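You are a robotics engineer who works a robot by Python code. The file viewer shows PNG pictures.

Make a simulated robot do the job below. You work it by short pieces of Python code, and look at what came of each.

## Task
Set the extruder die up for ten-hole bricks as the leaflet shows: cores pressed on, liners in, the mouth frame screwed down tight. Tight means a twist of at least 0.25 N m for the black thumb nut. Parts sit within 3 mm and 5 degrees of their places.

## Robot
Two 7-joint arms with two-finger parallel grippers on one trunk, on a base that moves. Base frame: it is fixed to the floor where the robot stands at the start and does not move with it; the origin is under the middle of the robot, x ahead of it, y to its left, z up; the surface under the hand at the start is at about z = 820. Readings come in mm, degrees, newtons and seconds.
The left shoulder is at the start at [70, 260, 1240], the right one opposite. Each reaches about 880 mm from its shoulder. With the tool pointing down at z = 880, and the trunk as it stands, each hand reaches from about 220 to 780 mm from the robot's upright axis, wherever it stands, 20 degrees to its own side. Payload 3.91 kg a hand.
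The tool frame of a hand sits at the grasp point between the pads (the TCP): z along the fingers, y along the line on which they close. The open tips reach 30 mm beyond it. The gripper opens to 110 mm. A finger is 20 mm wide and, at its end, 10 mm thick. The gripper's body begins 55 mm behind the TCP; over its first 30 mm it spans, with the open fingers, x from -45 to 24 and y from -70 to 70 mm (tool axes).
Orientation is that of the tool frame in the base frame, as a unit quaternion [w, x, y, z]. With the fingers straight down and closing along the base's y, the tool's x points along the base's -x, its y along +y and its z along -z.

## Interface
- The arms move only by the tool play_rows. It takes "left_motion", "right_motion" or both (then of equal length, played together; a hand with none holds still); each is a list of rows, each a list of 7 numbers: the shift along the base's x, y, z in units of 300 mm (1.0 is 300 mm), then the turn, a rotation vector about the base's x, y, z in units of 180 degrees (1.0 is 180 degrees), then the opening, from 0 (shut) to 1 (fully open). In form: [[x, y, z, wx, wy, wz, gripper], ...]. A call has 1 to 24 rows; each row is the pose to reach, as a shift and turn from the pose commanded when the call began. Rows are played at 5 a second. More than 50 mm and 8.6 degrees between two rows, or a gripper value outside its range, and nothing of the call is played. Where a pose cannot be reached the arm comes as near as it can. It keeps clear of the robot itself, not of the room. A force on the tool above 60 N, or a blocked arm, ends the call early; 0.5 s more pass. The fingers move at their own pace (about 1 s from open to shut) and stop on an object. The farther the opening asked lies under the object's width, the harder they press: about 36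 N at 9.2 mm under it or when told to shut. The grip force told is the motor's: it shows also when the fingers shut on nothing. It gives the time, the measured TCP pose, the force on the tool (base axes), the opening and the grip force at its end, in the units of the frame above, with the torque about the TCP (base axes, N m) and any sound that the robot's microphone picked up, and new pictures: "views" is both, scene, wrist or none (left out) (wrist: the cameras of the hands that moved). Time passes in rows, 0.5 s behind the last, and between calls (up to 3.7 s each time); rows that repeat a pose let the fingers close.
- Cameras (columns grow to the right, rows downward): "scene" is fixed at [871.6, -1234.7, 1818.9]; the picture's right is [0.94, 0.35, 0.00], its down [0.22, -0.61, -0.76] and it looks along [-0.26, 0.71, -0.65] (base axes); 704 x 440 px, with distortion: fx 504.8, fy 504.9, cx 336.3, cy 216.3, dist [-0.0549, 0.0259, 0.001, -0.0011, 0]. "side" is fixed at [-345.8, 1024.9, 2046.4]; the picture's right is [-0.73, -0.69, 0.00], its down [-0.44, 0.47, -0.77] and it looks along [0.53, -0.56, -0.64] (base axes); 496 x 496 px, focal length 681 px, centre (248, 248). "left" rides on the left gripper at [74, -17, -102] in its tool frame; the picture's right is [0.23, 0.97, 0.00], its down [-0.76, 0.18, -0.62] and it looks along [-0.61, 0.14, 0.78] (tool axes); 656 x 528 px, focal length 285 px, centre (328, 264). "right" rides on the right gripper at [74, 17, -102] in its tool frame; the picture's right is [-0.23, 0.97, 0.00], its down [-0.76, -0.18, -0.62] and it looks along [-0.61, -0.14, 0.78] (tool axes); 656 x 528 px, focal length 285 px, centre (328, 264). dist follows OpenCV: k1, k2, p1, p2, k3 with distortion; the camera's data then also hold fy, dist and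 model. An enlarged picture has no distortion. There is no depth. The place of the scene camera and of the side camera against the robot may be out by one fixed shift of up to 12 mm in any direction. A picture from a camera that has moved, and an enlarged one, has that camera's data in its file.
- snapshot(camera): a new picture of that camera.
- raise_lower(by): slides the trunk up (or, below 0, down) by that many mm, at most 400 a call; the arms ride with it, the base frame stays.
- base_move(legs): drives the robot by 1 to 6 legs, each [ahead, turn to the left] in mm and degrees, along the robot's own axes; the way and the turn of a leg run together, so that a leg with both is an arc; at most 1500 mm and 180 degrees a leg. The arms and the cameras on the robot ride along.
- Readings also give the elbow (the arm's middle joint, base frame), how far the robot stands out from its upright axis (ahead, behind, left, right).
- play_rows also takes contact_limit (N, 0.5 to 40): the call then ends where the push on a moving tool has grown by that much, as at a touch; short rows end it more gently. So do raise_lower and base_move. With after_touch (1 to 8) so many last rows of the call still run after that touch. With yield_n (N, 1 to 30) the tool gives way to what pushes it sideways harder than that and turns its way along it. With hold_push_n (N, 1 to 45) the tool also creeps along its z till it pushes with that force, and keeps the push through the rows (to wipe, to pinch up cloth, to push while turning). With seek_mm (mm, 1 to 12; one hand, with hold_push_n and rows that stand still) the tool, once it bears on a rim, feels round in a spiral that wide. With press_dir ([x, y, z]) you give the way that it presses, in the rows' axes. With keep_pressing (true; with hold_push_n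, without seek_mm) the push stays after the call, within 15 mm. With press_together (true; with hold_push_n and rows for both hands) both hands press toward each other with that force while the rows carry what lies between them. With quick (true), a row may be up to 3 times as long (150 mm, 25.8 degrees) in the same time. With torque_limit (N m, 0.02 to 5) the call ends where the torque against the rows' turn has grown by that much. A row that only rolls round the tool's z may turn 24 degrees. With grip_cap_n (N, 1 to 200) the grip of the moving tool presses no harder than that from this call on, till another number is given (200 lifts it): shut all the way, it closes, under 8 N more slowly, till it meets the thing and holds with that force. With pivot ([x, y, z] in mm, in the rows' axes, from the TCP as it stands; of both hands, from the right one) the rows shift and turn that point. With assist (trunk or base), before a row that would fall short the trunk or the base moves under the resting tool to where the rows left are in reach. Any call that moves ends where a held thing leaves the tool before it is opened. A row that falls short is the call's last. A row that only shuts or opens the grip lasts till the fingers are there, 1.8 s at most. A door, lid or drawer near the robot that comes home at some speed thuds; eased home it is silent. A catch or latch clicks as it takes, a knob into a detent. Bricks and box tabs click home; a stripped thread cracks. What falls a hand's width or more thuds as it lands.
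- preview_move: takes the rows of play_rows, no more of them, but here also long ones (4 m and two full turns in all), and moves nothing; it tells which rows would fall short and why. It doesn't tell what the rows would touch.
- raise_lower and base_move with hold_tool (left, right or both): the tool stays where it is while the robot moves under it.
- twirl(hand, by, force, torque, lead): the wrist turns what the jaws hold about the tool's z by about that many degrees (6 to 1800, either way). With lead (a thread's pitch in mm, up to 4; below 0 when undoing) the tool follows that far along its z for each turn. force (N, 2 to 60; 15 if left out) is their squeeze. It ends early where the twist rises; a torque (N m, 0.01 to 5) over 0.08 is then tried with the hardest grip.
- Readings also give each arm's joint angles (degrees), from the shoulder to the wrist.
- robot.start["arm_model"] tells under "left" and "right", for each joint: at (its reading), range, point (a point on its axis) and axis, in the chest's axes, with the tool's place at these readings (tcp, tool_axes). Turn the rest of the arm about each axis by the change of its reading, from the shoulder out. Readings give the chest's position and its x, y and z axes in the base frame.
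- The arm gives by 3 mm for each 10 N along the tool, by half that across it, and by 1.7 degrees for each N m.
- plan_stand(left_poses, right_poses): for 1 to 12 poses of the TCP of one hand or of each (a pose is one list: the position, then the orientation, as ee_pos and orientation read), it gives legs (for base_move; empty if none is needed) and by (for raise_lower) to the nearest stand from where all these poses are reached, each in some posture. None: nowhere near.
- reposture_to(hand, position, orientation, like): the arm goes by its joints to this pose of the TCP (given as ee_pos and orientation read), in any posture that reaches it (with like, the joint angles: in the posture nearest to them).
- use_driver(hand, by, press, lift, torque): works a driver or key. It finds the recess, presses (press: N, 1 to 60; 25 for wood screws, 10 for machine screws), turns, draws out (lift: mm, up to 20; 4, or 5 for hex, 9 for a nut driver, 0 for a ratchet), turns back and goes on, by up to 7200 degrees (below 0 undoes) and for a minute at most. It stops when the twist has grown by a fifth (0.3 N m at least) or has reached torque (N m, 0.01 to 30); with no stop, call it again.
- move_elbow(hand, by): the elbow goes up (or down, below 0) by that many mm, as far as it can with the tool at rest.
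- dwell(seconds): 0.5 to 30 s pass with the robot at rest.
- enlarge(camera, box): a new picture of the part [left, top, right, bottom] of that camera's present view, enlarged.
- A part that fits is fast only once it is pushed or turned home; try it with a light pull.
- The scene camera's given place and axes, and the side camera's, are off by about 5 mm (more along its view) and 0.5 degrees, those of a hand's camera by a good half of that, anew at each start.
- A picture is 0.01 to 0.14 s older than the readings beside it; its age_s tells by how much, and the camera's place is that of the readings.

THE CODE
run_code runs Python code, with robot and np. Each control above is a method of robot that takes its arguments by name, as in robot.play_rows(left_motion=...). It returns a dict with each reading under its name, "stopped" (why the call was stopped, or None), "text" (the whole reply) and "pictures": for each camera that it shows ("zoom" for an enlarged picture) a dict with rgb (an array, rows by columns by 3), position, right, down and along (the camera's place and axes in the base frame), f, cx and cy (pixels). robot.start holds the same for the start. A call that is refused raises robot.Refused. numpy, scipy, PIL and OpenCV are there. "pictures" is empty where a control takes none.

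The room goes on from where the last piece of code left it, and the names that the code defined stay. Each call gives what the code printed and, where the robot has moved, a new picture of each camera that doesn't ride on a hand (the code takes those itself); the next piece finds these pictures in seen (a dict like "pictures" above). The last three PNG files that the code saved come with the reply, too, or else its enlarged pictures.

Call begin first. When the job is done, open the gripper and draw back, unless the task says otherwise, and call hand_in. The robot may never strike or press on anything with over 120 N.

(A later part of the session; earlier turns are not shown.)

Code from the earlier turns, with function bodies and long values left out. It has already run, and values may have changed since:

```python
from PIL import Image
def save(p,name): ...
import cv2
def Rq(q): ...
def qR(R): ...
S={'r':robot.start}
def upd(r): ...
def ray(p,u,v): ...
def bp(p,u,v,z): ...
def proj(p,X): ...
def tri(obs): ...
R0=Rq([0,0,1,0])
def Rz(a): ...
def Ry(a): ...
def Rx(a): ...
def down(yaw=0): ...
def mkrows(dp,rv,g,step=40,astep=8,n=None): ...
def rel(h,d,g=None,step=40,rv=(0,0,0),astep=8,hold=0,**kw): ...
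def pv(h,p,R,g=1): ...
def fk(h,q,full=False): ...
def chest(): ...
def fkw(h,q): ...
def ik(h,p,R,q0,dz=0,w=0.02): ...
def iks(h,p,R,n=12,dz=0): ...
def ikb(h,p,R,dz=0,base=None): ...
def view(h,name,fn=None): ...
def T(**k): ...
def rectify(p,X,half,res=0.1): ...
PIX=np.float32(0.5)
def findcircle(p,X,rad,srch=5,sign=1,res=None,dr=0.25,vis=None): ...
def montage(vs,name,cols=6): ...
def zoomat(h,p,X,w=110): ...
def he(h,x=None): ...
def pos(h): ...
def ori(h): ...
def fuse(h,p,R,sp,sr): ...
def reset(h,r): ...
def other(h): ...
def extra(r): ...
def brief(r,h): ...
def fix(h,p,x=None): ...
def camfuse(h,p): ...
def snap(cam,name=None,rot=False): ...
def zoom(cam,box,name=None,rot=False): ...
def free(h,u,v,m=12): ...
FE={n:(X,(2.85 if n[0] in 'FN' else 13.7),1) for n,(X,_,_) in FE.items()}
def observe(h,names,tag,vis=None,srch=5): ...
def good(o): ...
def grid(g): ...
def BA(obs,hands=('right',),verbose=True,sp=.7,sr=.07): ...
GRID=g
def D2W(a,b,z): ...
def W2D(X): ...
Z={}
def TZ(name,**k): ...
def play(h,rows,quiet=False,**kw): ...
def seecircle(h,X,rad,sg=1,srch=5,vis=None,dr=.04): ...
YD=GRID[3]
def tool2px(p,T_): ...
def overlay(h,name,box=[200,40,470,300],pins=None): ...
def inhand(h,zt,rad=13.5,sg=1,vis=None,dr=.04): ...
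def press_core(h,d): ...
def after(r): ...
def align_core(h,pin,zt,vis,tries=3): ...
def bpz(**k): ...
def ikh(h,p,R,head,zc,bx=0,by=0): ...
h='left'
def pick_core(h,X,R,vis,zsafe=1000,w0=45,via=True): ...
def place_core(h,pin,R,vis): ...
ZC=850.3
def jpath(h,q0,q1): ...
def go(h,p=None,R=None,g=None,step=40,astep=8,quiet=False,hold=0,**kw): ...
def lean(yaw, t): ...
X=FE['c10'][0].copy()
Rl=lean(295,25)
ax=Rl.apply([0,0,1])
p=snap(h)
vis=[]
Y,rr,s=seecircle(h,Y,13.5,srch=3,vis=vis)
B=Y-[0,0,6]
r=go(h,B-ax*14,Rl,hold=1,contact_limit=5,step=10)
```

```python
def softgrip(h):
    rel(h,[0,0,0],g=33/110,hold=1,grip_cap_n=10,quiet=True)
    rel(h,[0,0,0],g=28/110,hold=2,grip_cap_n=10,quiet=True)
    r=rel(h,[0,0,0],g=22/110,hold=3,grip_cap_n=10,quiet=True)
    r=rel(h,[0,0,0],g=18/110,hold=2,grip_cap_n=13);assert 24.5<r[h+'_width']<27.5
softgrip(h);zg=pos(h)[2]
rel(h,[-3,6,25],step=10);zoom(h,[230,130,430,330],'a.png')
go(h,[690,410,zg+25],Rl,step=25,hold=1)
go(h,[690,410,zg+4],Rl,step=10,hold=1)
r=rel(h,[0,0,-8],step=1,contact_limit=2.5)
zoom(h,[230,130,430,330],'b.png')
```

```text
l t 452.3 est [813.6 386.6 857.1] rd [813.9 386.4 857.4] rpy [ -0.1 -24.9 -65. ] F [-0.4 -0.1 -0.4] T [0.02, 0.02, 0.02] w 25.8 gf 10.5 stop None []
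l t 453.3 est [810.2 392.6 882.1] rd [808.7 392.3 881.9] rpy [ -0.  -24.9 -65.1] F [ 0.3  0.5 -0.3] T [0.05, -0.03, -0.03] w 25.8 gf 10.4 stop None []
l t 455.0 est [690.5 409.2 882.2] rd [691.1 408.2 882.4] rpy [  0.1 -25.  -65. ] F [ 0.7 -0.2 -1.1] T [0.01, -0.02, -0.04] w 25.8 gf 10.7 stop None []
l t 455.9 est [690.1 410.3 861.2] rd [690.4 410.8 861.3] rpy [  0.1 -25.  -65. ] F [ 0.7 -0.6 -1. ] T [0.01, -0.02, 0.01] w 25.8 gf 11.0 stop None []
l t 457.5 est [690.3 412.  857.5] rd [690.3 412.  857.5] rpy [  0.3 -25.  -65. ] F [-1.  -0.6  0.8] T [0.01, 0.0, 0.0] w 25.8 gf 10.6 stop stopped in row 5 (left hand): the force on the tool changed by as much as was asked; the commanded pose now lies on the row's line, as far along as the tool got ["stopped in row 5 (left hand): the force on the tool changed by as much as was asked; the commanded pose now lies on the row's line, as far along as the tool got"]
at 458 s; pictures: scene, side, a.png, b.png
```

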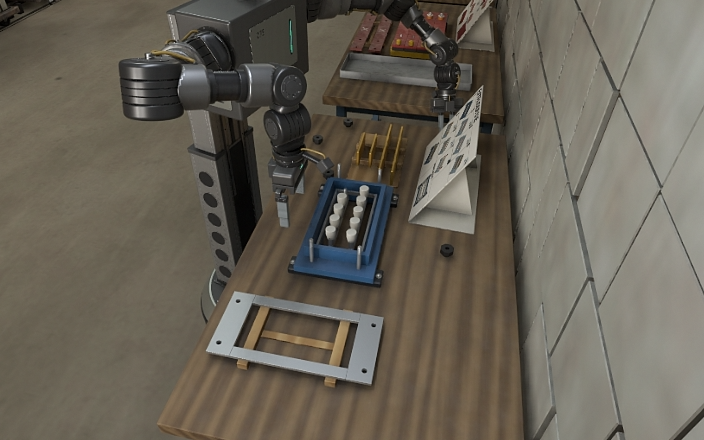

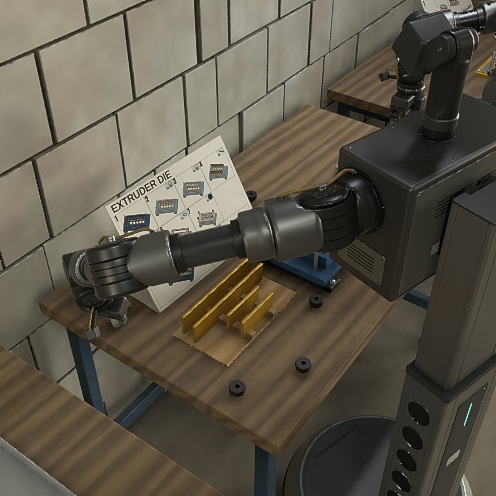

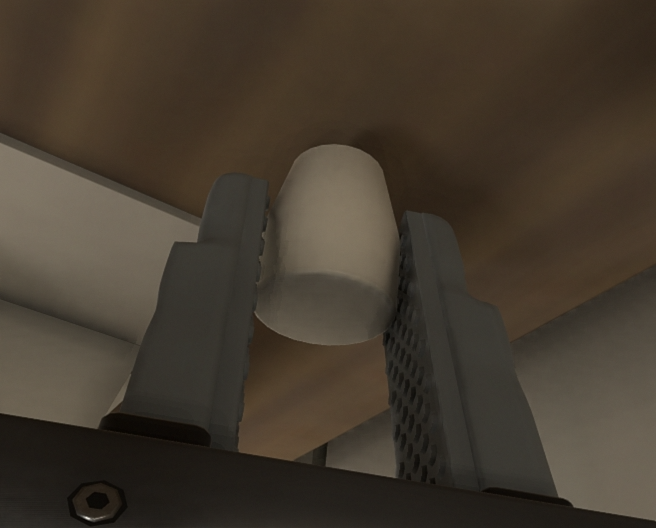

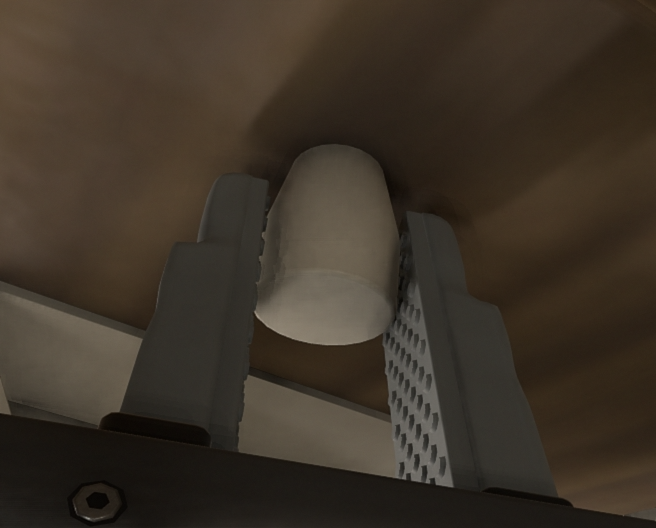

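```python
def extra(r):
    return [l[:110] for l in r['text'].split('\n') if not any(l.startswith(k) for k in ['time_s','left_','right_','trunk travel','robot x','stands out','chest ','left joints allow','right joints allow','stopped'])]
def brief(r,h):
    e=(ori(h)*R0.inv()).as_euler('xyz',degrees=True)
    print(h[0],'t',r['time_s'],'est',pos(h).round(1),'rd',np.array(r[h+'_ee_pos']),'rpy',e.round(1),'F',np.array(r[h+'_contact_force']),'T',r[h+'_wrist_torque'],'w',r[h+'_width'],'gf',r[h+'_finger_force'],'STOP '+r['stopped'][:90] if r['stopped'] else '',extra(r) or '')
Xc=pos(h)+ax*14;Xc[2]=ZC
rel(h,[0,0,0],g=30/110,hold=1);rel(h,[0,0,0],g=45/110,hold=1)
rel(h,-ax*70,step=20)
go(h,[Xc[0],Xc[1],930],down(275))
vis=[];pick_core(h,Xc,down(275),vis,via=False)
r=go(h,[570,330,1050],down(275));print(r['left_joint angles'])
r=go(h,[567,182,1050],down(280));print(r['left_joint angles'])
r=after(robot.raise_lower(by=40))
r=after(robot.base_move(legs=[[-118,0],[0,-28]]))
```

```text
l t 458.1 est [690.4 412.8 857.9] rd [690.8 412.2 857.2] rpy [  0.3 -25.1 -65. ] F [-0.5 -0.6 -0.6] T [0.03, 0.04, -0.01] w 30.0 gf 0.0  
l t 458.9 est [690.4 412.8 857.9] rd [690.8 412.2 857.1] rpy [  0.3 -25.1 -65. ] F [-0.3 -0.3 -0.3] T [0.01, -0.02, 0.0] w 45.1 gf 0.0  
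l t 460.1 est [678.  439.1 921.2] rd [678.2 438.5 921. ] rpy [  0.1 -25.1 -65. ] F [ 1.1 -0.8  0.3] T [0.01, 0.0, 0.0] w 45.1 gf 0.0  
l t 461.6 est [692.3 407.1 930.2] rd [691.4 406.6 930.4] rpy [  0.    0.1 -84.9] F [ 0.  -0.1  0.4] T [0.01, -0.04, 0.01] w 45.1 gf 0.1  
 core [692.97 406.98 850.3 ] 13.41 2.63
 core [693.97 407.66 850.3 ] 13.35 2.57
l t 469.5 est [694.1 407.5 855.9] rd [694.2 406.9 855.8] rpy [  0.   0. -85.] F [-0.9 -0.7  0.3] T [-0.02, 0.01, -0.03] w 26.5 gf 10.4  
l t 471.4 est [693.5 407.7 999.2] rd [693.  407.8 998.4] rpy [  0.   0. -85.] F [ 0.2  0.2 -1. ] T [-0.02, 0.0, 0.0] w 26.5 gf 10.7  
l t 472.7 est [ 571.2  330.4 1050.9] rd [ 572.   330.6 1051.5] rpy [  0.   0. -85.] F [-0.3  0.3  0. ] T [0.01, 0.03, 0.03] w 26.5 gf 10.4  
[114.8, 61.7, -121.2, 125.5, -76.0, 4.0, 73.8]
l t 474.2 est [ 566.3  181.2 1049.2] rd [ 565.8  180.6 1048.7] rpy [ -0.1  -0.1 -80.1] F [ 0.9  0.  -0.4] T [0.0, -0.01, 0.01] w 26.5 gf 10.9  
[108.3, 38.4, -114.6, 128.7, -70.9, 3.3, 105.2]
base [114.8, -10.7, -7.7] chest [116.5, -15.9, 1341.5] stop None []
l t 475.3 est [ 567.6  180.  1089.5] rd [ 567.6  180.  1089.5] rpy [ -0.2  -0.3 -80.3] F [-0.5  0.7 -0.3] T [0.01, -0.01, 0.0] w 26.5 gf 10.3  
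r t 475.3 est [ 474.6 -445.5 1151.1] rd [ 474.6 -445.5 1151.1] rpy [  -0.    -0.2 -172.4] F [-0.6 -0.1  0.3] T [-0.01, 0.01, -0.02] w 110.1 gf 0.1  
base [-1.8, 2.2, -36.2] chest [-2.3, -0.5, 1341.4] stop None []
l t 478.4 est [ 487.7  -42.9 1089.9] rd [ 487.7  -42.9 1089.9] rpy [  -0.1   -0.2 -108.8] F [ 0.  -0.1  0.6] T [0.01, -0.01, 0.01] w 26.5 gf 10.5  
r t 478.4 est [ 107.6 -547.7 1151.6] rd [ 107.6 -547.7 1151.6] rpy [  0.   -0.1 159.1] F [-0.4 -0.1  0.1] T [-0.01, 0.0, 0.01] w 110.1 gf 0.1
at 478 s; pictures: scene, side, 823_zoom.png, 826_zoom.png
```

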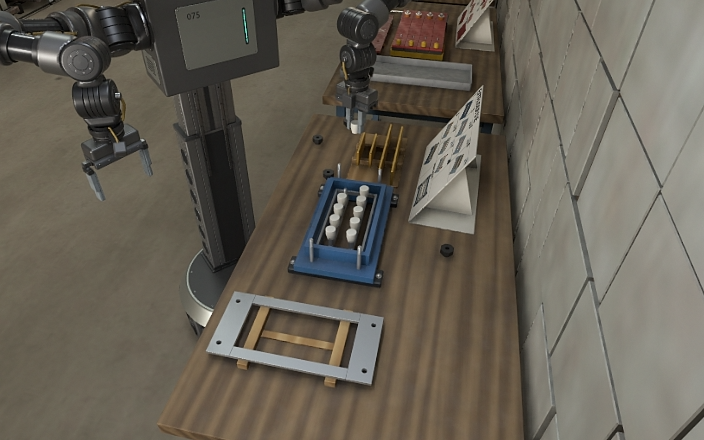

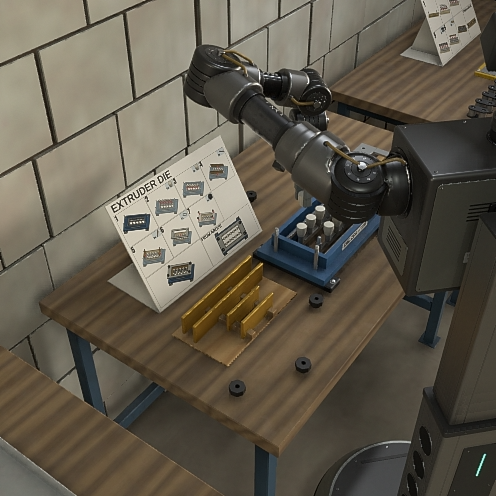

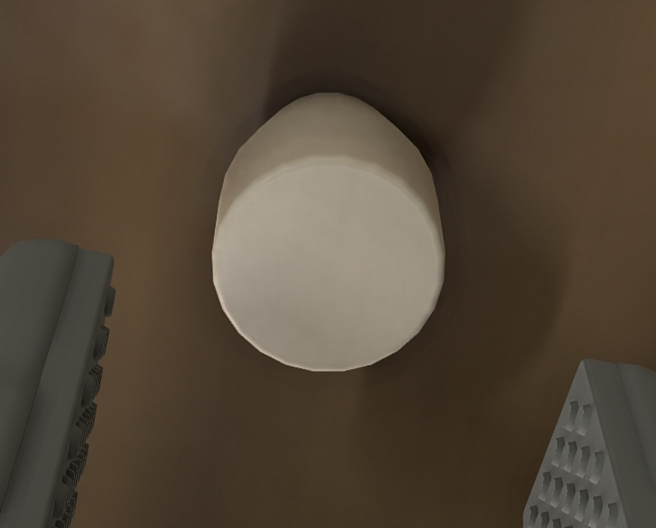

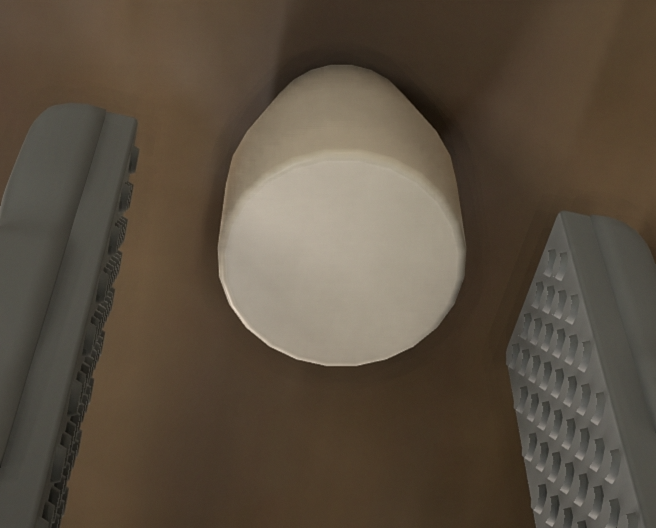

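```python
assert 24.5<S['r']['left_width']<27.5 and abs(S['r']['robot x, y, heading'][2]+36)<4
place_core(h,'N0',down(270+YD),vis);montage(vis,'a.png',6)
go(h,D2W(0,30,1060),down(270+YD),g=1,hold=2)
overlay(h,'b.png',[150,0,500,290])
```

```text
pin-model [ 2.23 -0.58] r 2.87 s 1.72 inhand [-0.36  0.21  5.3 ] 1.07 d [ 2.12 -0.56]
 pin-model [ 1.43 -0.54] r 2.87 s 1.69 inhand [ 0.38 -0.01  5.3 ] 0.97 d [ 0.52 -0.67]
l t 485.4 est [ 486.1 -120.9  923.8] rd [ 486.  -120.6  924. ] rpy [  0.2   0.  -81.7] F [-0.7 -0.1  0.1] T [-0.02, 0.01, 0.01] w 26.5 gf 10.6  
l t 488.0 est [ 486.  -120.6  919.7] rd [ 485.5 -120.1  920.1] rpy [  0.2   0.1 -81.7] F [-1.   1.6  3.6] T [0.03, 0.04, 0.05] w 26.5 gf 10.8  ['heard: snap']
l t 489.8 est [ 485.5 -120.   920. ] rd [ 485.5 -120.   920.1] rpy [  0.2   0.1 -81.7] F [ 0.2  2.3 10.5] T [0.07, 0.06, 0.01] w 26.5 gf 10.9  
 pull [-1.3, 0.0, -5.3] 0.0
l t 495.4 est [ 485.9 -120.   999.7] rd [ 486.4 -119.9 1000. ] rpy [  0.2   0.1 -81.7] F [0.3 0.1 0.6] T [-0.02, 0.04, -0.02] w 38.7 gf 0.1  
l t 496.7 est [ 522.6 -181.8 1059.5] rd [ 523.1 -182.1 1058.8] rpy [  0.1   0.1 -81.7] F [-0.2  0.9  0.5] T [0.02, -0.02, -0.02] w 109.7 gf 0.1
at 497 s; pictures: scene, side, a.png, b.png
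```

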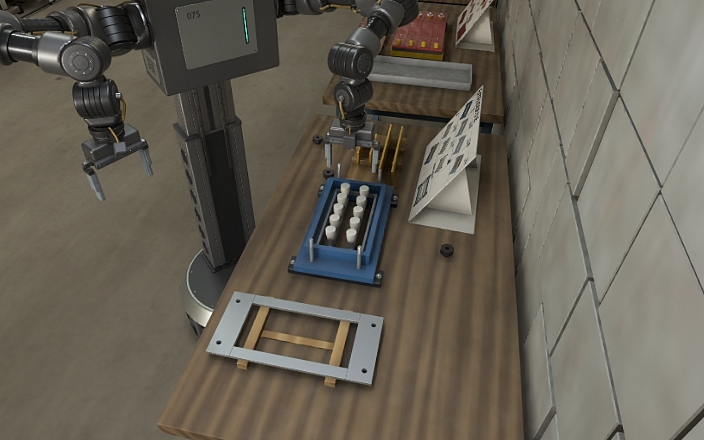

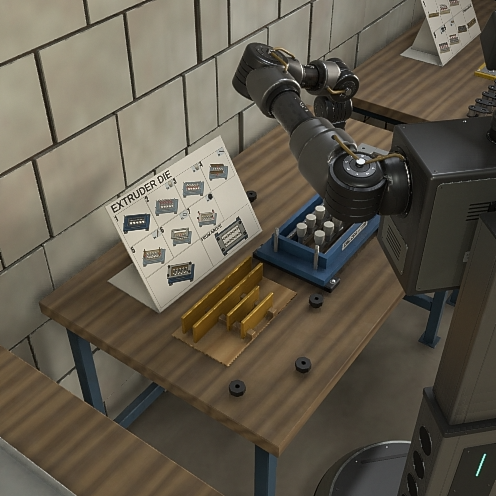

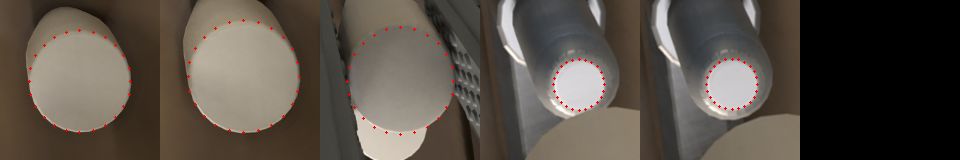

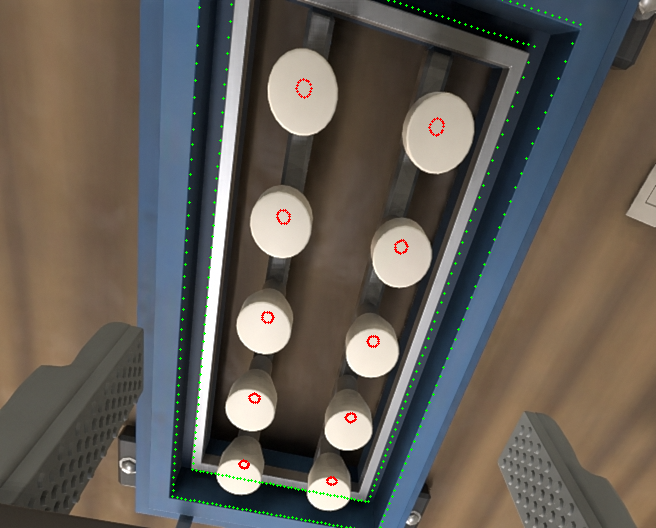

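```python
def CT(z=915.0,g=None):
    g=GRID.copy() if g is None else g.copy();g[2]=z;return grid(g)
def seecores(h,vis=None,zt=915.,srch=5,skip=()):
    p=snap(h);out=[]
    for n,X in CT(zt).items():
        u,v=proj(p,X);d=np.linalg.norm(X-p['position'])
        if n in skip or (X-p['position'])@p['along']<30 or not free(h,u,v,13.5*285/d+2) or (p['position'][2]-X[2])/d<0.6: continue
        z=zoomat(h,p,X,w=int(np.clip(2*25*285/d*1.5,100,400)))
        Y,r_,s=findcircle(z,X,13.5,srch,1,dr=0.03,vis=vis);out.append((n,X,Y,r_,s,z['position']))
    return out
vis=[];o=seecores(h,vis)
for n,X,Y,r_,s,c in o: print(n,W2D(Y).round(2),round(r_,2),round(s,2))
go(h,[490,-45,1080],down(250),g=1)
r=after(robot.base_move(legs=[[0,26]]))
go(h,[520,200,1050],down(275),hold=2);Z['k1']=snap(h,'a.png')
go(h,[480,180,1050],down(185),hold=2);Z['k2']=snap(h,'b.png')
go(h,[500,170,1050],down(95),hold=2);Z['k3']=snap(h,'c.png')
```

```text
F0 [ 28.32  94.51 915.  ] 13.46 3.25
N0 [-27.73  94.99 915.  ] 13.45 3.65
F1 [ 27.97  46.39 915.  ] 13.42 3.19
N1 [-28.17  46.77 915.  ] 13.37 3.06
F2 [ 27.57  -1.8  915.  ] 13.38 3.26
N2 [-28.57  -1.43 915.  ] 13.37 3.24
F3 [ 27.21 -50.06 915.  ] 13.38 3.34
N3 [-29.01 -49.65 915.  ] 13.39 3.4
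F4 [ 26.78 -98.3  915.  ] 13.41 3.34
N4 [-29.39 -97.93 915.  ] 13.41 3.41
l t 498.2 est [ 490.1  -45.9 1080.2] rd [ 490.1  -46.6 1080.3] rpy [  -0.2   -0.1 -110.1] F [-0.8 -1.4 -0.7] T [-0.01, 0.01, 0.0] w 109.7 gf 0.0  
base [-5.2, -1.6, -10.7] chest [-2.5, 1.4, 1342.0] stop None []
l t 500.3 est [ 462.3  170.  1080.5] rd [ 462.3  170.  1080.5] rpy [ -0.3  -0.3 -84.6] F [-0.2  0.2  0.9] T [-0.01, 0.0, 0.02] w 109.7 gf 0.1  
r t 500.3 est [ 333.4 -447.4 1151.4] rd [ 333.4 -447.4 1151.4] rpy [  -0.    -0.2 -175.3] F [0.7 0.3 0.6] T [-0.01, -0.03, 0.03] w 110.1 gf 0.0  
l t 501.4 est [ 519.8  198.7 1049.8] rd [ 519.6  197.7 1049.6] rpy [  0.   0. -85.] F [0.3 0.  0.7] T [0.02, 0.0, 0.0] w 109.7 gf 0.1  
l t 504.2 est [ 481.   180.8 1050.7] rd [ 481.6  181.2 1051.1] rpy [   0.     0.1 -175.1] F [ 0.3 -0.4  0. ] T [-0.01, -0.01, -0.01] w 109.7 gf 0.1  
l t 507.1 est [ 499.2  170.  1049.1] rd [ 498.8  170.  1048.6] rpy [-0.  -0.2 95. ] F [ 0.  -0.2  0.1] T [-0.01, 0.01, -0.02] w 109.7 gf 0.1
at 507 s; pictures: scene, side, a.png, b.png, c.png
```

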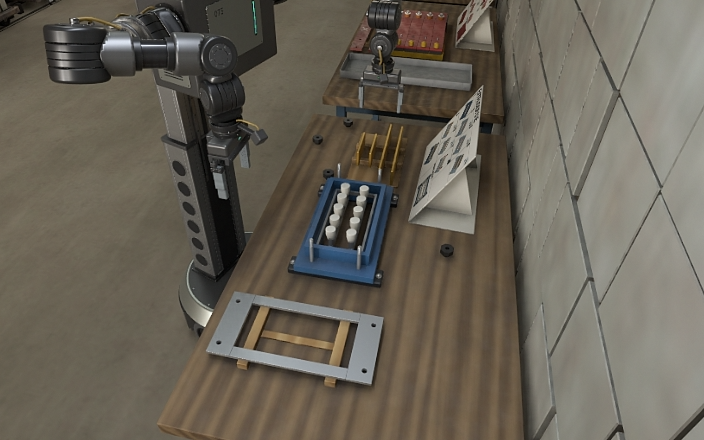

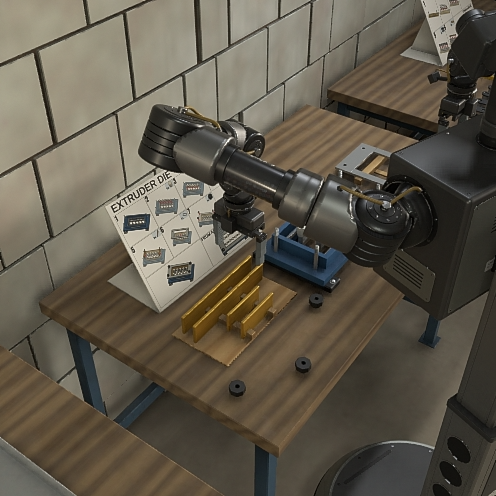

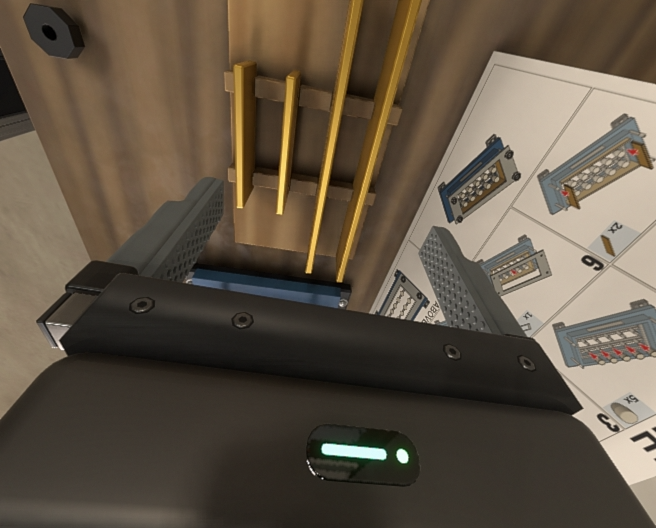

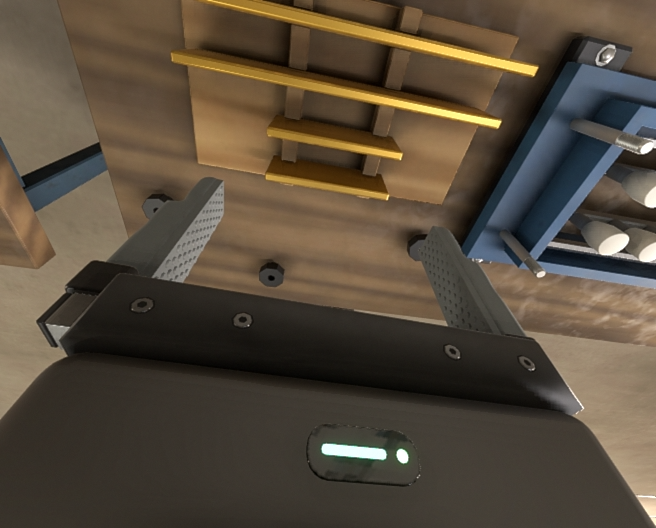

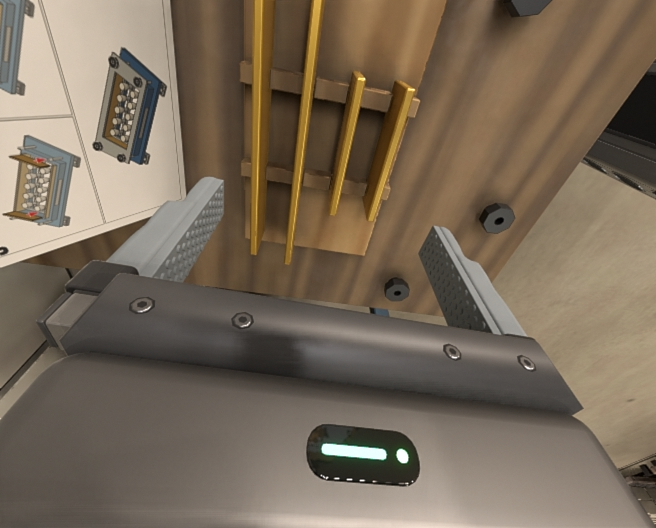

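```python
def TW(name,**k):
    X,e=tri([(Z[n],*uv) for n,uv in k.items()]);print(name,X.round(1),e);return X
LIN={}
a=TW('L1-',k1=(340,281),k2=(536,72));b=bp(Z['k3'],253,254,a[2]);print(b);LIN['L1']=(a,b)
LIN['L2']=(TW('L2-',k1=(308,272),k2=(499,125)),TW('L2+',k2=(172,57),k3=(288,264)))
LIN['S1']=(TW('S1-',k1=(281,213),k2=(402,156),k3=(360,76)),TW('S1+',k1=(291,77),k2=(267,133),k3=(333,214)))
LIN['S2']=(TW('S2-',k1=(239,207),k2=(388,197),k3=(410,90)),TW('S2+',k1=(237,67),k2=(266,177),k3=(372,221)))
for n,(a,b) in LIN.items(): print(n,(a+b)/2,np.linalg.norm(b-a),np.degrees(np.arctan2(-(b-a)[0],(b-a)[1])))
Z['k4']=zoom(h,[290,50,440,170],'a.png');zoom(h,[230,150,400,280],'b.png');zoom('side',[165,240,305,380],'c.png')
```

```text
L1- [586.6  38.2 874.7] [0.6, 0.6]
[547.45 321.93 874.72]
L2- [543.3  38.7 872.7] [0.1, 0.1]
L2+ [504.4 319.9 878.9] [0.7, 0.7]
S1- [492.1 112.1 875.7] [0.8, 1.2, 0.5]
S1+ [472.9 238.3 877.5] [0.6, 0.6, 0.2]
S2- [449.3 107.7 879.1] [1.3, 1.3, 0.9]
S2+ [430.8 231.8 878.8] [0.2, 0.8, 0.9]
L1 [567.01 180.05 874.72] 286.46219395842104 7.849594795922438
L2 [523.83 179.32 875.79] 283.9025303972962 7.879839634180062
S1 [482.51 175.2  876.64] 127.61640196142262 8.619251673260612
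S2 [440.06 169.71 878.94] 125.47314947604224 8.493536082799341
at 507 s; pictures: a.png, b.png, c.png
```

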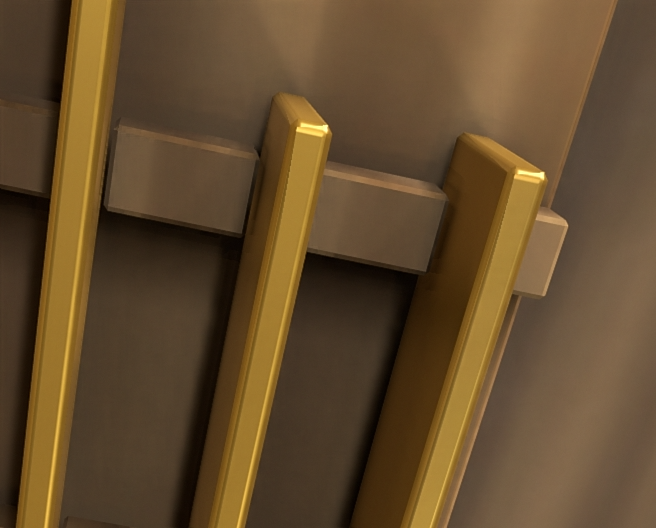

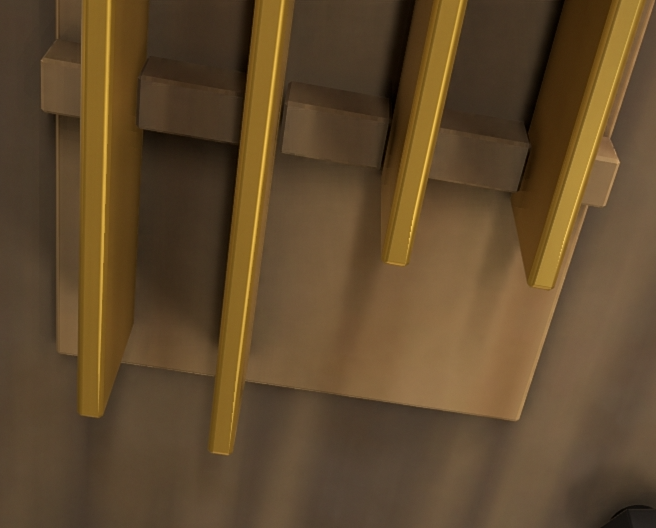

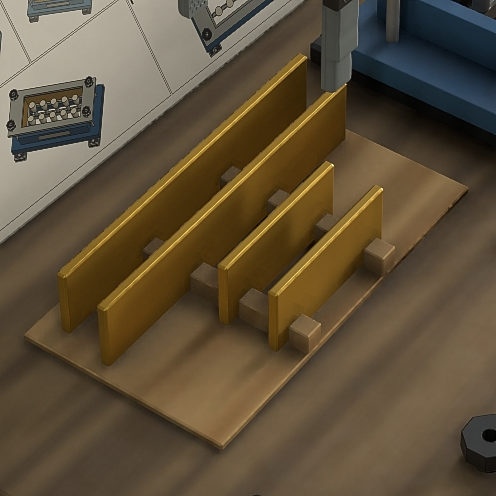

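```python
def rect2(p,C,yaw,hx,hy,res=0.1,ticks=True):
    # picture of the level plane through C; picture's right = a-axis (yaw), up = b-axis
    ea=Rz(yaw).apply([1,0,0]);eb=Rz(yaw).apply([0,1,0])
    ga=np.arange(-hx,hx+1e-6,res);gb=np.arange(hy,-hy-1e-6,-res);aa,bb=np.meshgrid(ga,gb)
    P=np.array(C)+aa[...,None]*ea+bb[...,None]*eb;uv=proj(p,P).astype(np.float32)-PIX
    im=cv2.remap(p['rgb'],uv[...,0],uv[...,1],cv2.INTER_LINEAR)
    if ticks:
        im=im.copy();H_,W_=im.shape[:2]
        for k in range(-int(hx),int(hx)+1):
            x=int(round((k+hx)/res));L_=14 if k%5==0 else 6;cv2.line(im,(x,0),(x,L_),(255,0,0),1);cv2.line(im,(x,H_-L_),(x,H_),(255,0,0),1)
        for k in range(-int(hy),int(hy)+1):
            y=int(round((hy-k)/res));L_=14 if k%5==0 else 6;cv2.line(im,(0,y),(L_,y),(255,0,0),1);cv2.line(im,(W_-L_,y),(W_,y),(255,0,0),1)
        cx,cy=int(round(hx/res)),int(round(hy/res));im[cy,::4]=(0,255,0);im[::4,cx]=(0,255,0)
    return im
def crop(h,X,yaw,hx=12,hy=12,res=0.08,p=None,fixp=None):
    p=p or snap(h);d=np.linalg.norm(X-p['position']);z=zoomat(h,p,X,w=int(np.clip(2*max(hx,hy)*285/d*2,80,400)))
    if fixp: z=fixp(z)
    return rect2(z,X,yaw,hx,hy,res)
ZL=878.
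go(h,[510,175,1040],down(188),hold=3);p=snap(h,'b.png')
eb=Rz(8).apply([0,1,0]);ims=[]
LC={'L1':np.array([567,180,ZL]),'L2':np.array([523.8,179.3,ZL]),'S1':np.array([482.5,175.2,ZL]),'S2':np.array([440,169.7,ZL])}
LH={'L1':140,'L2':140,'S1':63.5,'S2':63.5}
rows=[[crop(h,LC[n]+s*LH[n]*eb,8,p=p) for n in LC] for s in (1,-1)]
Image.fromarray(np.vstack([np.hstack(r_) for r_ in rows])).save('a.png');print(p['position'])
```

```text
l t 510.2 est [ 510.3  174.3 1040.7] rd [ 510.5  173.9 1041.1] rpy [  -0.1   -0.  -172. ] F [ 0.   0.8 -0.5] T [-0.01, -0.01, 0.0] w 109.7 gf 0.0  
[ 582.33  201.53 1145.38]
at 510 s; pictures: scene, side, b.png, a.png
```

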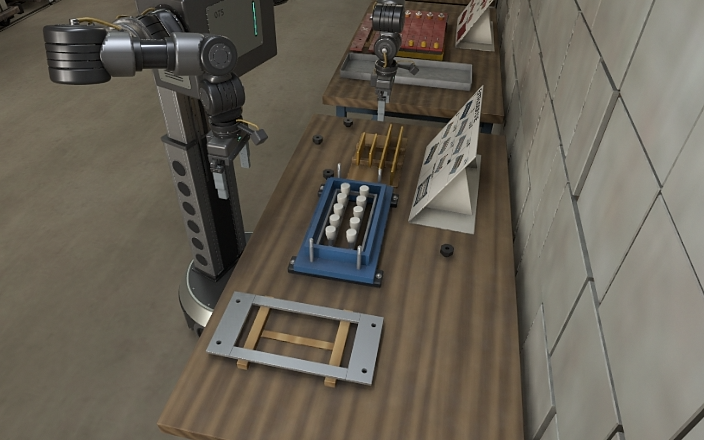

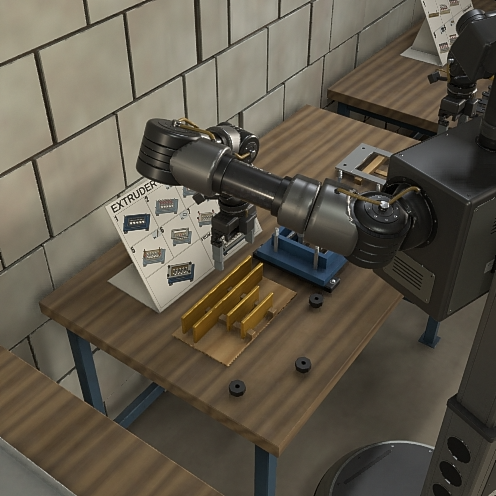

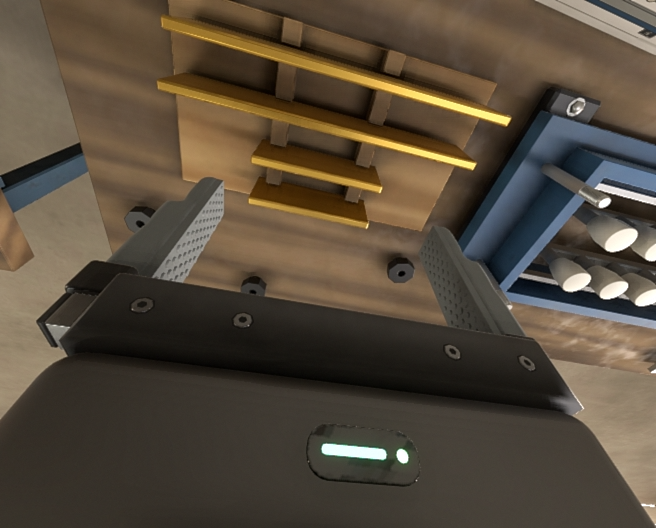

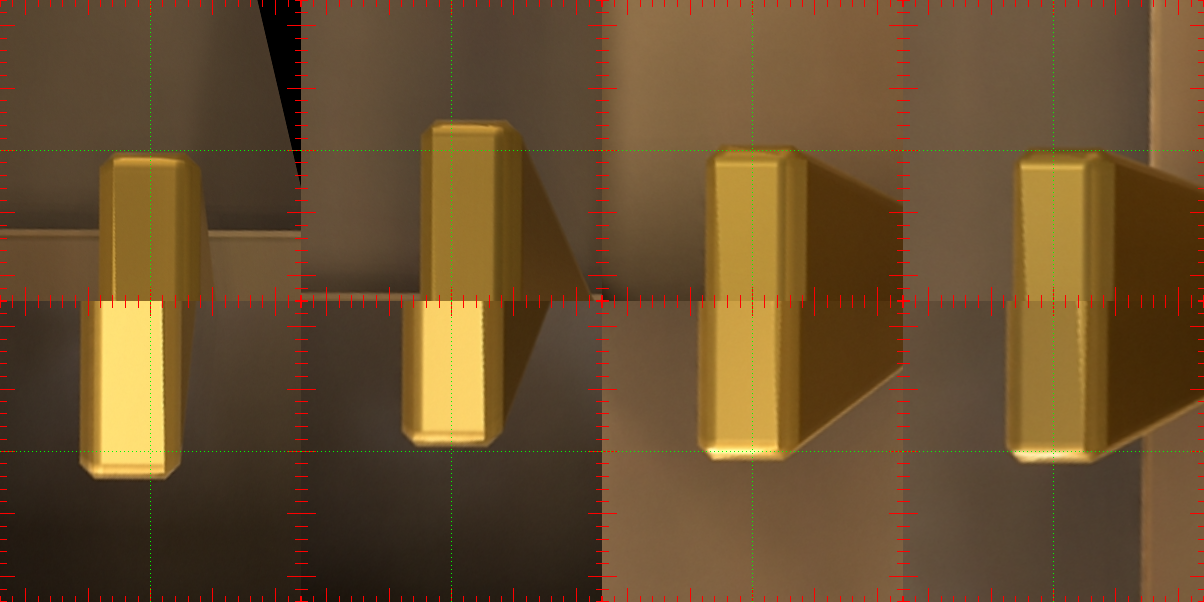

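```python
cam=np.array([582.33,201.53,1145.38]);ea=Rz(8).apply([1,0,0])
off={'L1':(-.8,-1.2),'L2':(.85,1.4),'S1':(0,-.2),'S2':(.6,-.4)}
LM={n:LC[n]+off[n][0]*ea+off[n][1]*eb for n in LC}
def atz(X,z): return cam+(X-cam)*(z-cam[2])/(X[2]-cam[2])
ZL=880.;LC={n:atz(LM[n],ZL) for n in LM};print(LC)
YL=7.7;eb=Rz(YL).apply([0,1,0]);ea=Rz(YL).apply([1,0,0])
go(h,[LC['L1'][0],LC['L1'][1],1005],down(270+YL),g=30/110,hold=3);p=snap(h,'b.png')
ims=[crop(h,LC['L1']-140*eb,YL,p=p),crop(h,LC['L2']-140*eb,YL,p=p),crop(h,LC['S1']+63.5*eb,YL,p=p),crop(h,LC['S2']+63.5*eb,YL,p=p),crop(h,LC['L1']+50*eb,YL,p=p)]
Image.fromarray(np.hstack(ims)).save('a.png');print(p['position'])
```

```text
{'L1': array([566.49, 178.87, 880.  ]), 'L2': array([524.88, 180.96, 880.  ]), 'S1': array([483.27, 175.2 , 880.  ]), 'S2': array([441.71, 169.63, 880.  ])}
l t 514.2 est [ 566.6  179.7 1004.2] rd [ 566.7  180.2 1003.7] rpy [ -0.1   0.1 -82.2] F [ 1.  -0.2 -0.2] T [0.01, 0.0, 0.04] w 52.8 gf 0.1  
[ 540.1   251.55 1109.72]
at 514 s; pictures: scene, side, b.png, a.png
```

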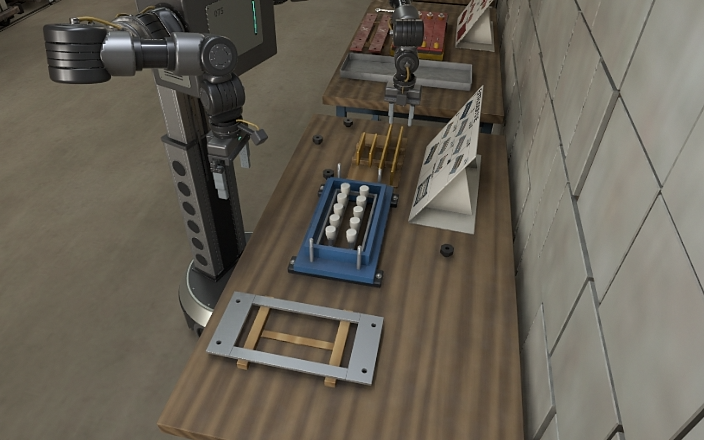

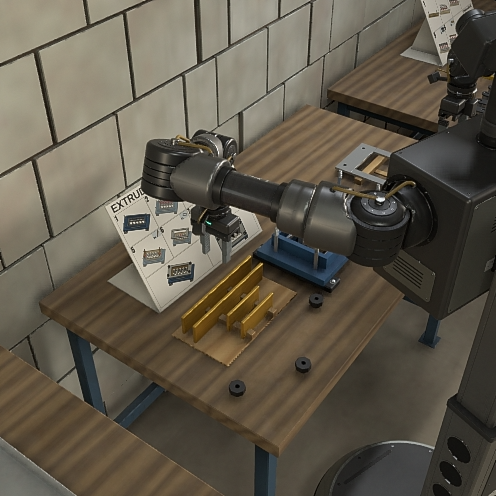

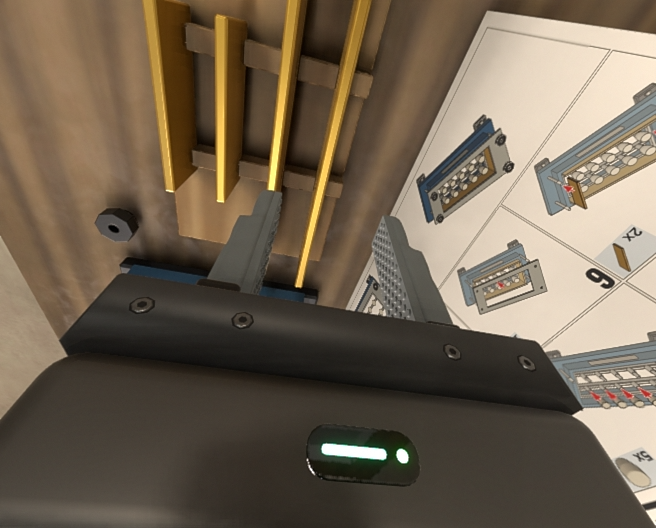

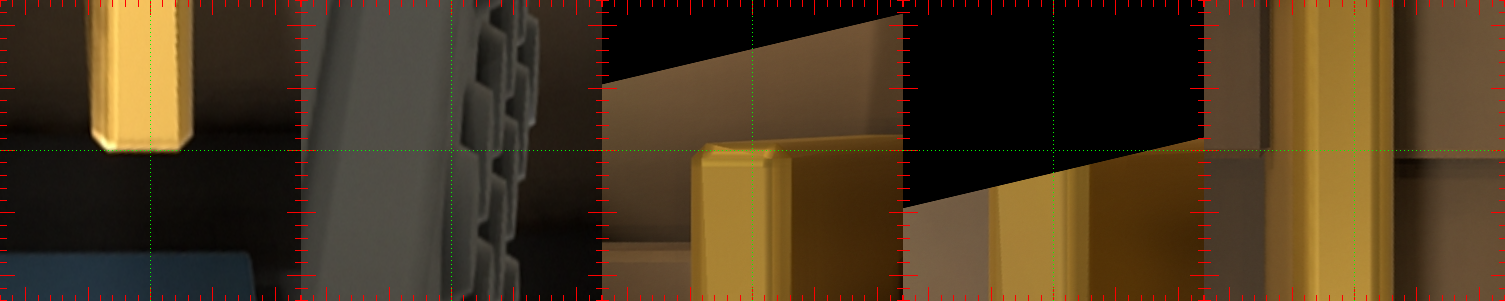

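```python
C=LC['L1']-0.7*ea;Rg=down(270+YL)
go(h,[C[0],C[1],925],Rg,g=26/110,step=20,hold=1)
r=go(h,[C[0],C[1],893.5],Rg,step=10,hold=2,contact_limit=5);assert not r['stopped']
p=snap(h)
ims=[crop(h,LC['L1']+45*eb,YL,p=p),crop(h,LC['S1']+63.5*eb,YL,p=p),crop(h,LC['L1']-35*eb,YL,p=p)]
Image.fromarray(np.hstack(ims)).save('a.png');print(pos(h)-LC['L1'],p['position'])
snap(h,'b.png')
```

```text
l t 516.7 est [565.8 178.1 924.9] rd [565.9 177.1 924.8] rpy [  0.1  -0.  -82.4] F [ 0.1 -0.3 -0.2] T [0.02, 0.01, 0.01] w 25.6 gf 0.0  
l t 518.6 est [565.4 178.9 893.8] rd [564.7 179.1 894.4] rpy [  0.1   0.  -82.2] F [-0.4 -0.4  0.5] T [0.01, -0.05, 0.01] w 25.6 gf 0.0  
[-1.37  0.08 13.93] [537.64 251.07 998.81]
at 519 s; pictures: scene, side, a.png, b.png
```

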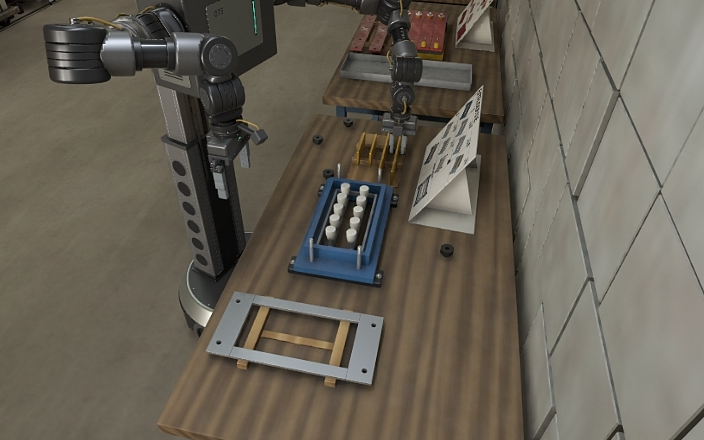

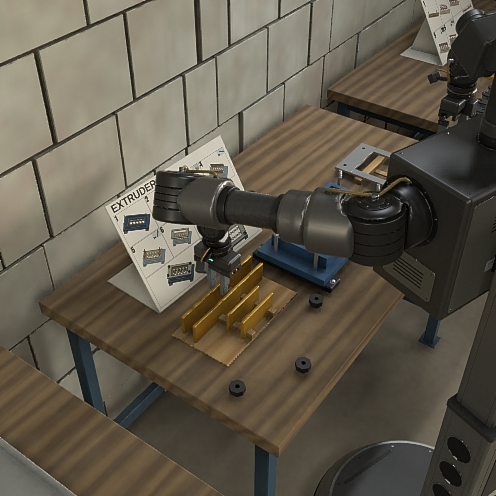

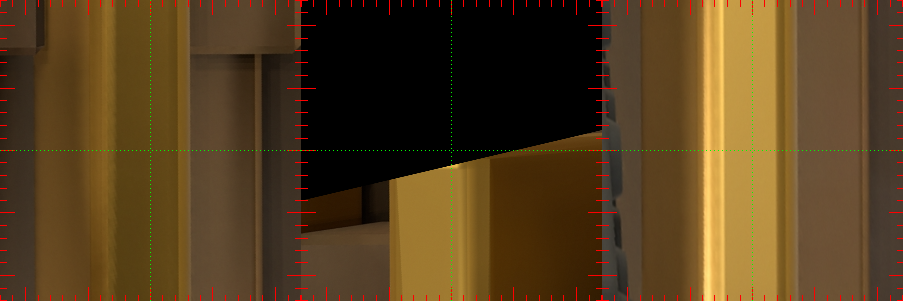

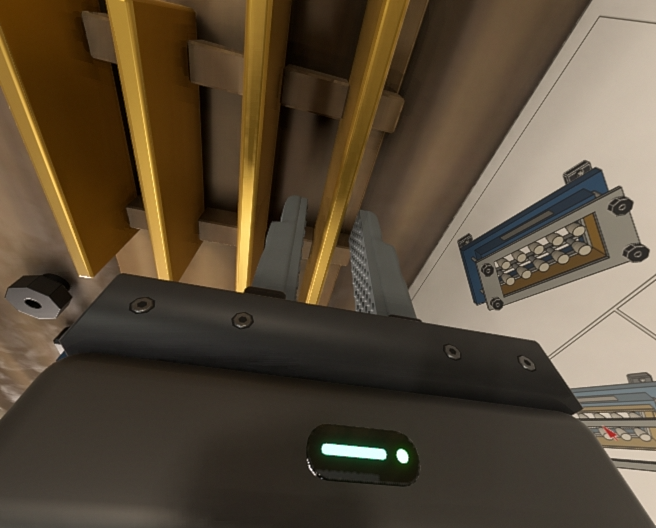

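```python
def grip_liner(h):
    rel(h,[0,0,0],g=14/110,hold=2,grip_cap_n=10,quiet=True)
    rel(h,[0,0,0],g=9/110,hold=2,grip_cap_n=10,quiet=True)
    r=rel(h,[0,0,0],g=3/110,hold=3,grip_cap_n=12);assert 6<r[h+'_width']<9
    r=rel(h,[0,0,0],g=0,hold=3,grip_cap_n=22);assert 5<r[h+'_width']<9
    r=rel(h,[0,0,0],g=0,hold=3,grip_cap_n=200);assert 4<r[h+'_width']<9
grip_liner(h);PG=pos(h);print('grip at',PG-LC['L1'])
r=rel(h,[0,0,12],step=3,hold=3)
snap(h,'a.png');zoom('side',[165,220,305,360],'b.png')
```

```text
l t 523.0 est [565.1 178.9 893.9] rd [566.6 177.  894.2] rpy [  0.1  -0.  -82.2] F [0.3 1.4 1.3] T [-0.01, -0.03, -0.04] w 7.7 gf 9.8  
l t 524.2 est [565.1 178.9 893.9] rd [566.6 177.  894.2] rpy [  0.1  -0.  -82.2] F [-0.2  0.6  0.9] T [0.01, 0.05, 0.02] w 7.7 gf 21.4  
l t 525.1 est [565.1 178.9 893.9] rd [566.4 177.  894.2] rpy [  0.1  -0.  -82.2] F [1.4 2.3 0.8] T [-0.04, -0.11, -0.01] w 7.5 gf 35.9  
grip at [-1.37  0.08 13.93]
l t 527.1 est [565.1 179.1 906.3] rd [565.2 179.6 907.5] rpy [  0.1  -0.  -82.2] F [  0.4   0.2 -11. ] T [0.01, -0.05, 0.01] w 7.5 gf 35.7
at 527 s; pictures: scene, side, a.png, b.png
```

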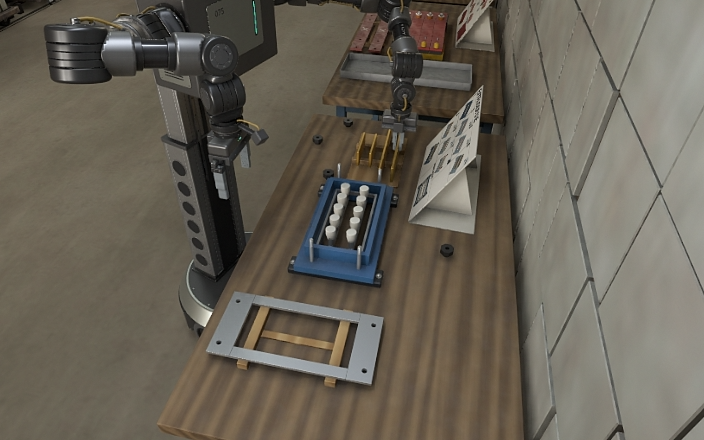

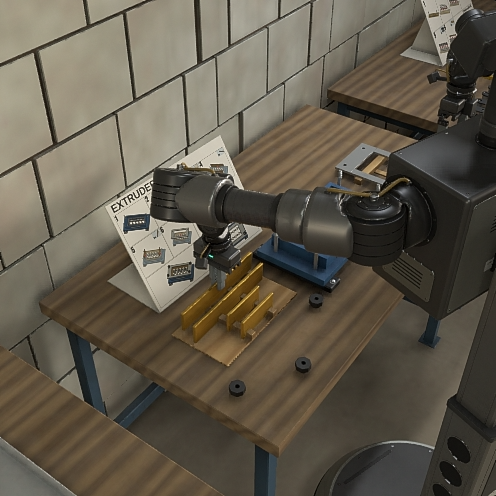

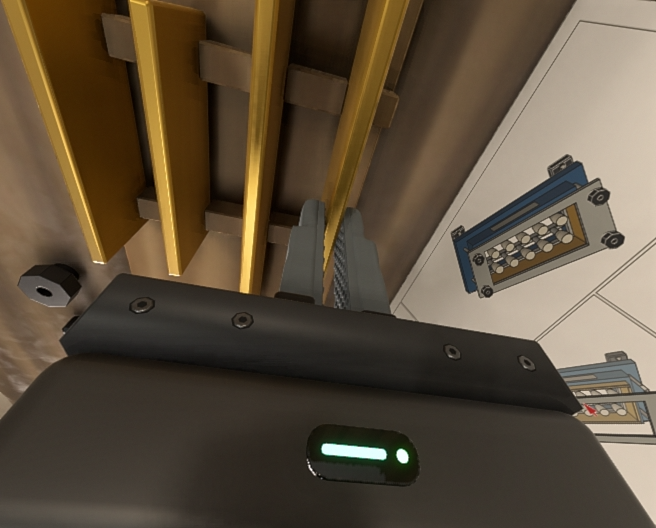

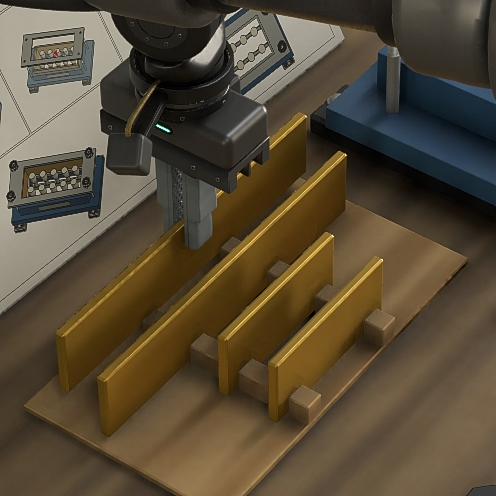

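```python
r=rel(h,[0,0,60],step=10)
go(h,[520,175,1070],Rg,step=15,hold=1)
ref=zoom(h,[250,0,450,330]);save(ref,'a.png')
r=after(robot.base_move(legs=[[0,-24]]))
go(h,D2W(68,0,1060),down(270+YD),step=15,astep=3,hold=3)
print(S['r']['left_joint angles'])
now=zoom(h,[250,0,450,330]);save(now,'b.png');snap(h,'c.png')
```

```text
l t 528.7 est [565.2 179.1 966.1] rd [565.4 179.2 965.7] rpy [  0.1   0.  -82.1] F [  0.1   0.2 -10.5] T [0.06, -0.04, 0.01] w 7.5 gf 35.9  
l t 531.0 est [ 520.4  174.7 1069.7] rd [ 521.   174.2 1069.2] rpy [  0.1  -0.  -82.2] F [ 0.5 -0.1 -9.5] T [-0.01, 0.01, 0.01] w 7.5 gf 35.6  
base [-1.4, -3.2, -35.0] chest [-0.5, -0.7, 1342.4] stop None []
l t 533.1 est [ 545.7  -57.4 1069.2] rd [ 545.7  -57.4 1069.2] rpy [   0.    0. -107.] F [ -0.6  -0.8 -10.4] T [0.01, 0.02, 0.01] w 7.5 gf 35.8  
r t 533.1 est [ 120.4 -547.9 1151.1] rd [ 120.4 -547.9 1151.1] rpy [ -0.1  -0.2 160.3] F [0.4 0.4 0.3] T [0.03, -0.01, 0.0] w 110.1 gf 0.0  
l t 536.1 est [ 594.  -200.8 1060.1] rd [ 594.1 -200.5 1060.2] rpy [  0.   0. -82.] F [ -0.7  -0.1 -10.4] T [-0.03, -0.02, -0.02] w 7.5 gf 36.0  
[98.9, 16.2, -112.7, 76.6, -72.2, 12.9, 103.6]
at 536 s; pictures: scene, side, a.png, b.png, c.png
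```

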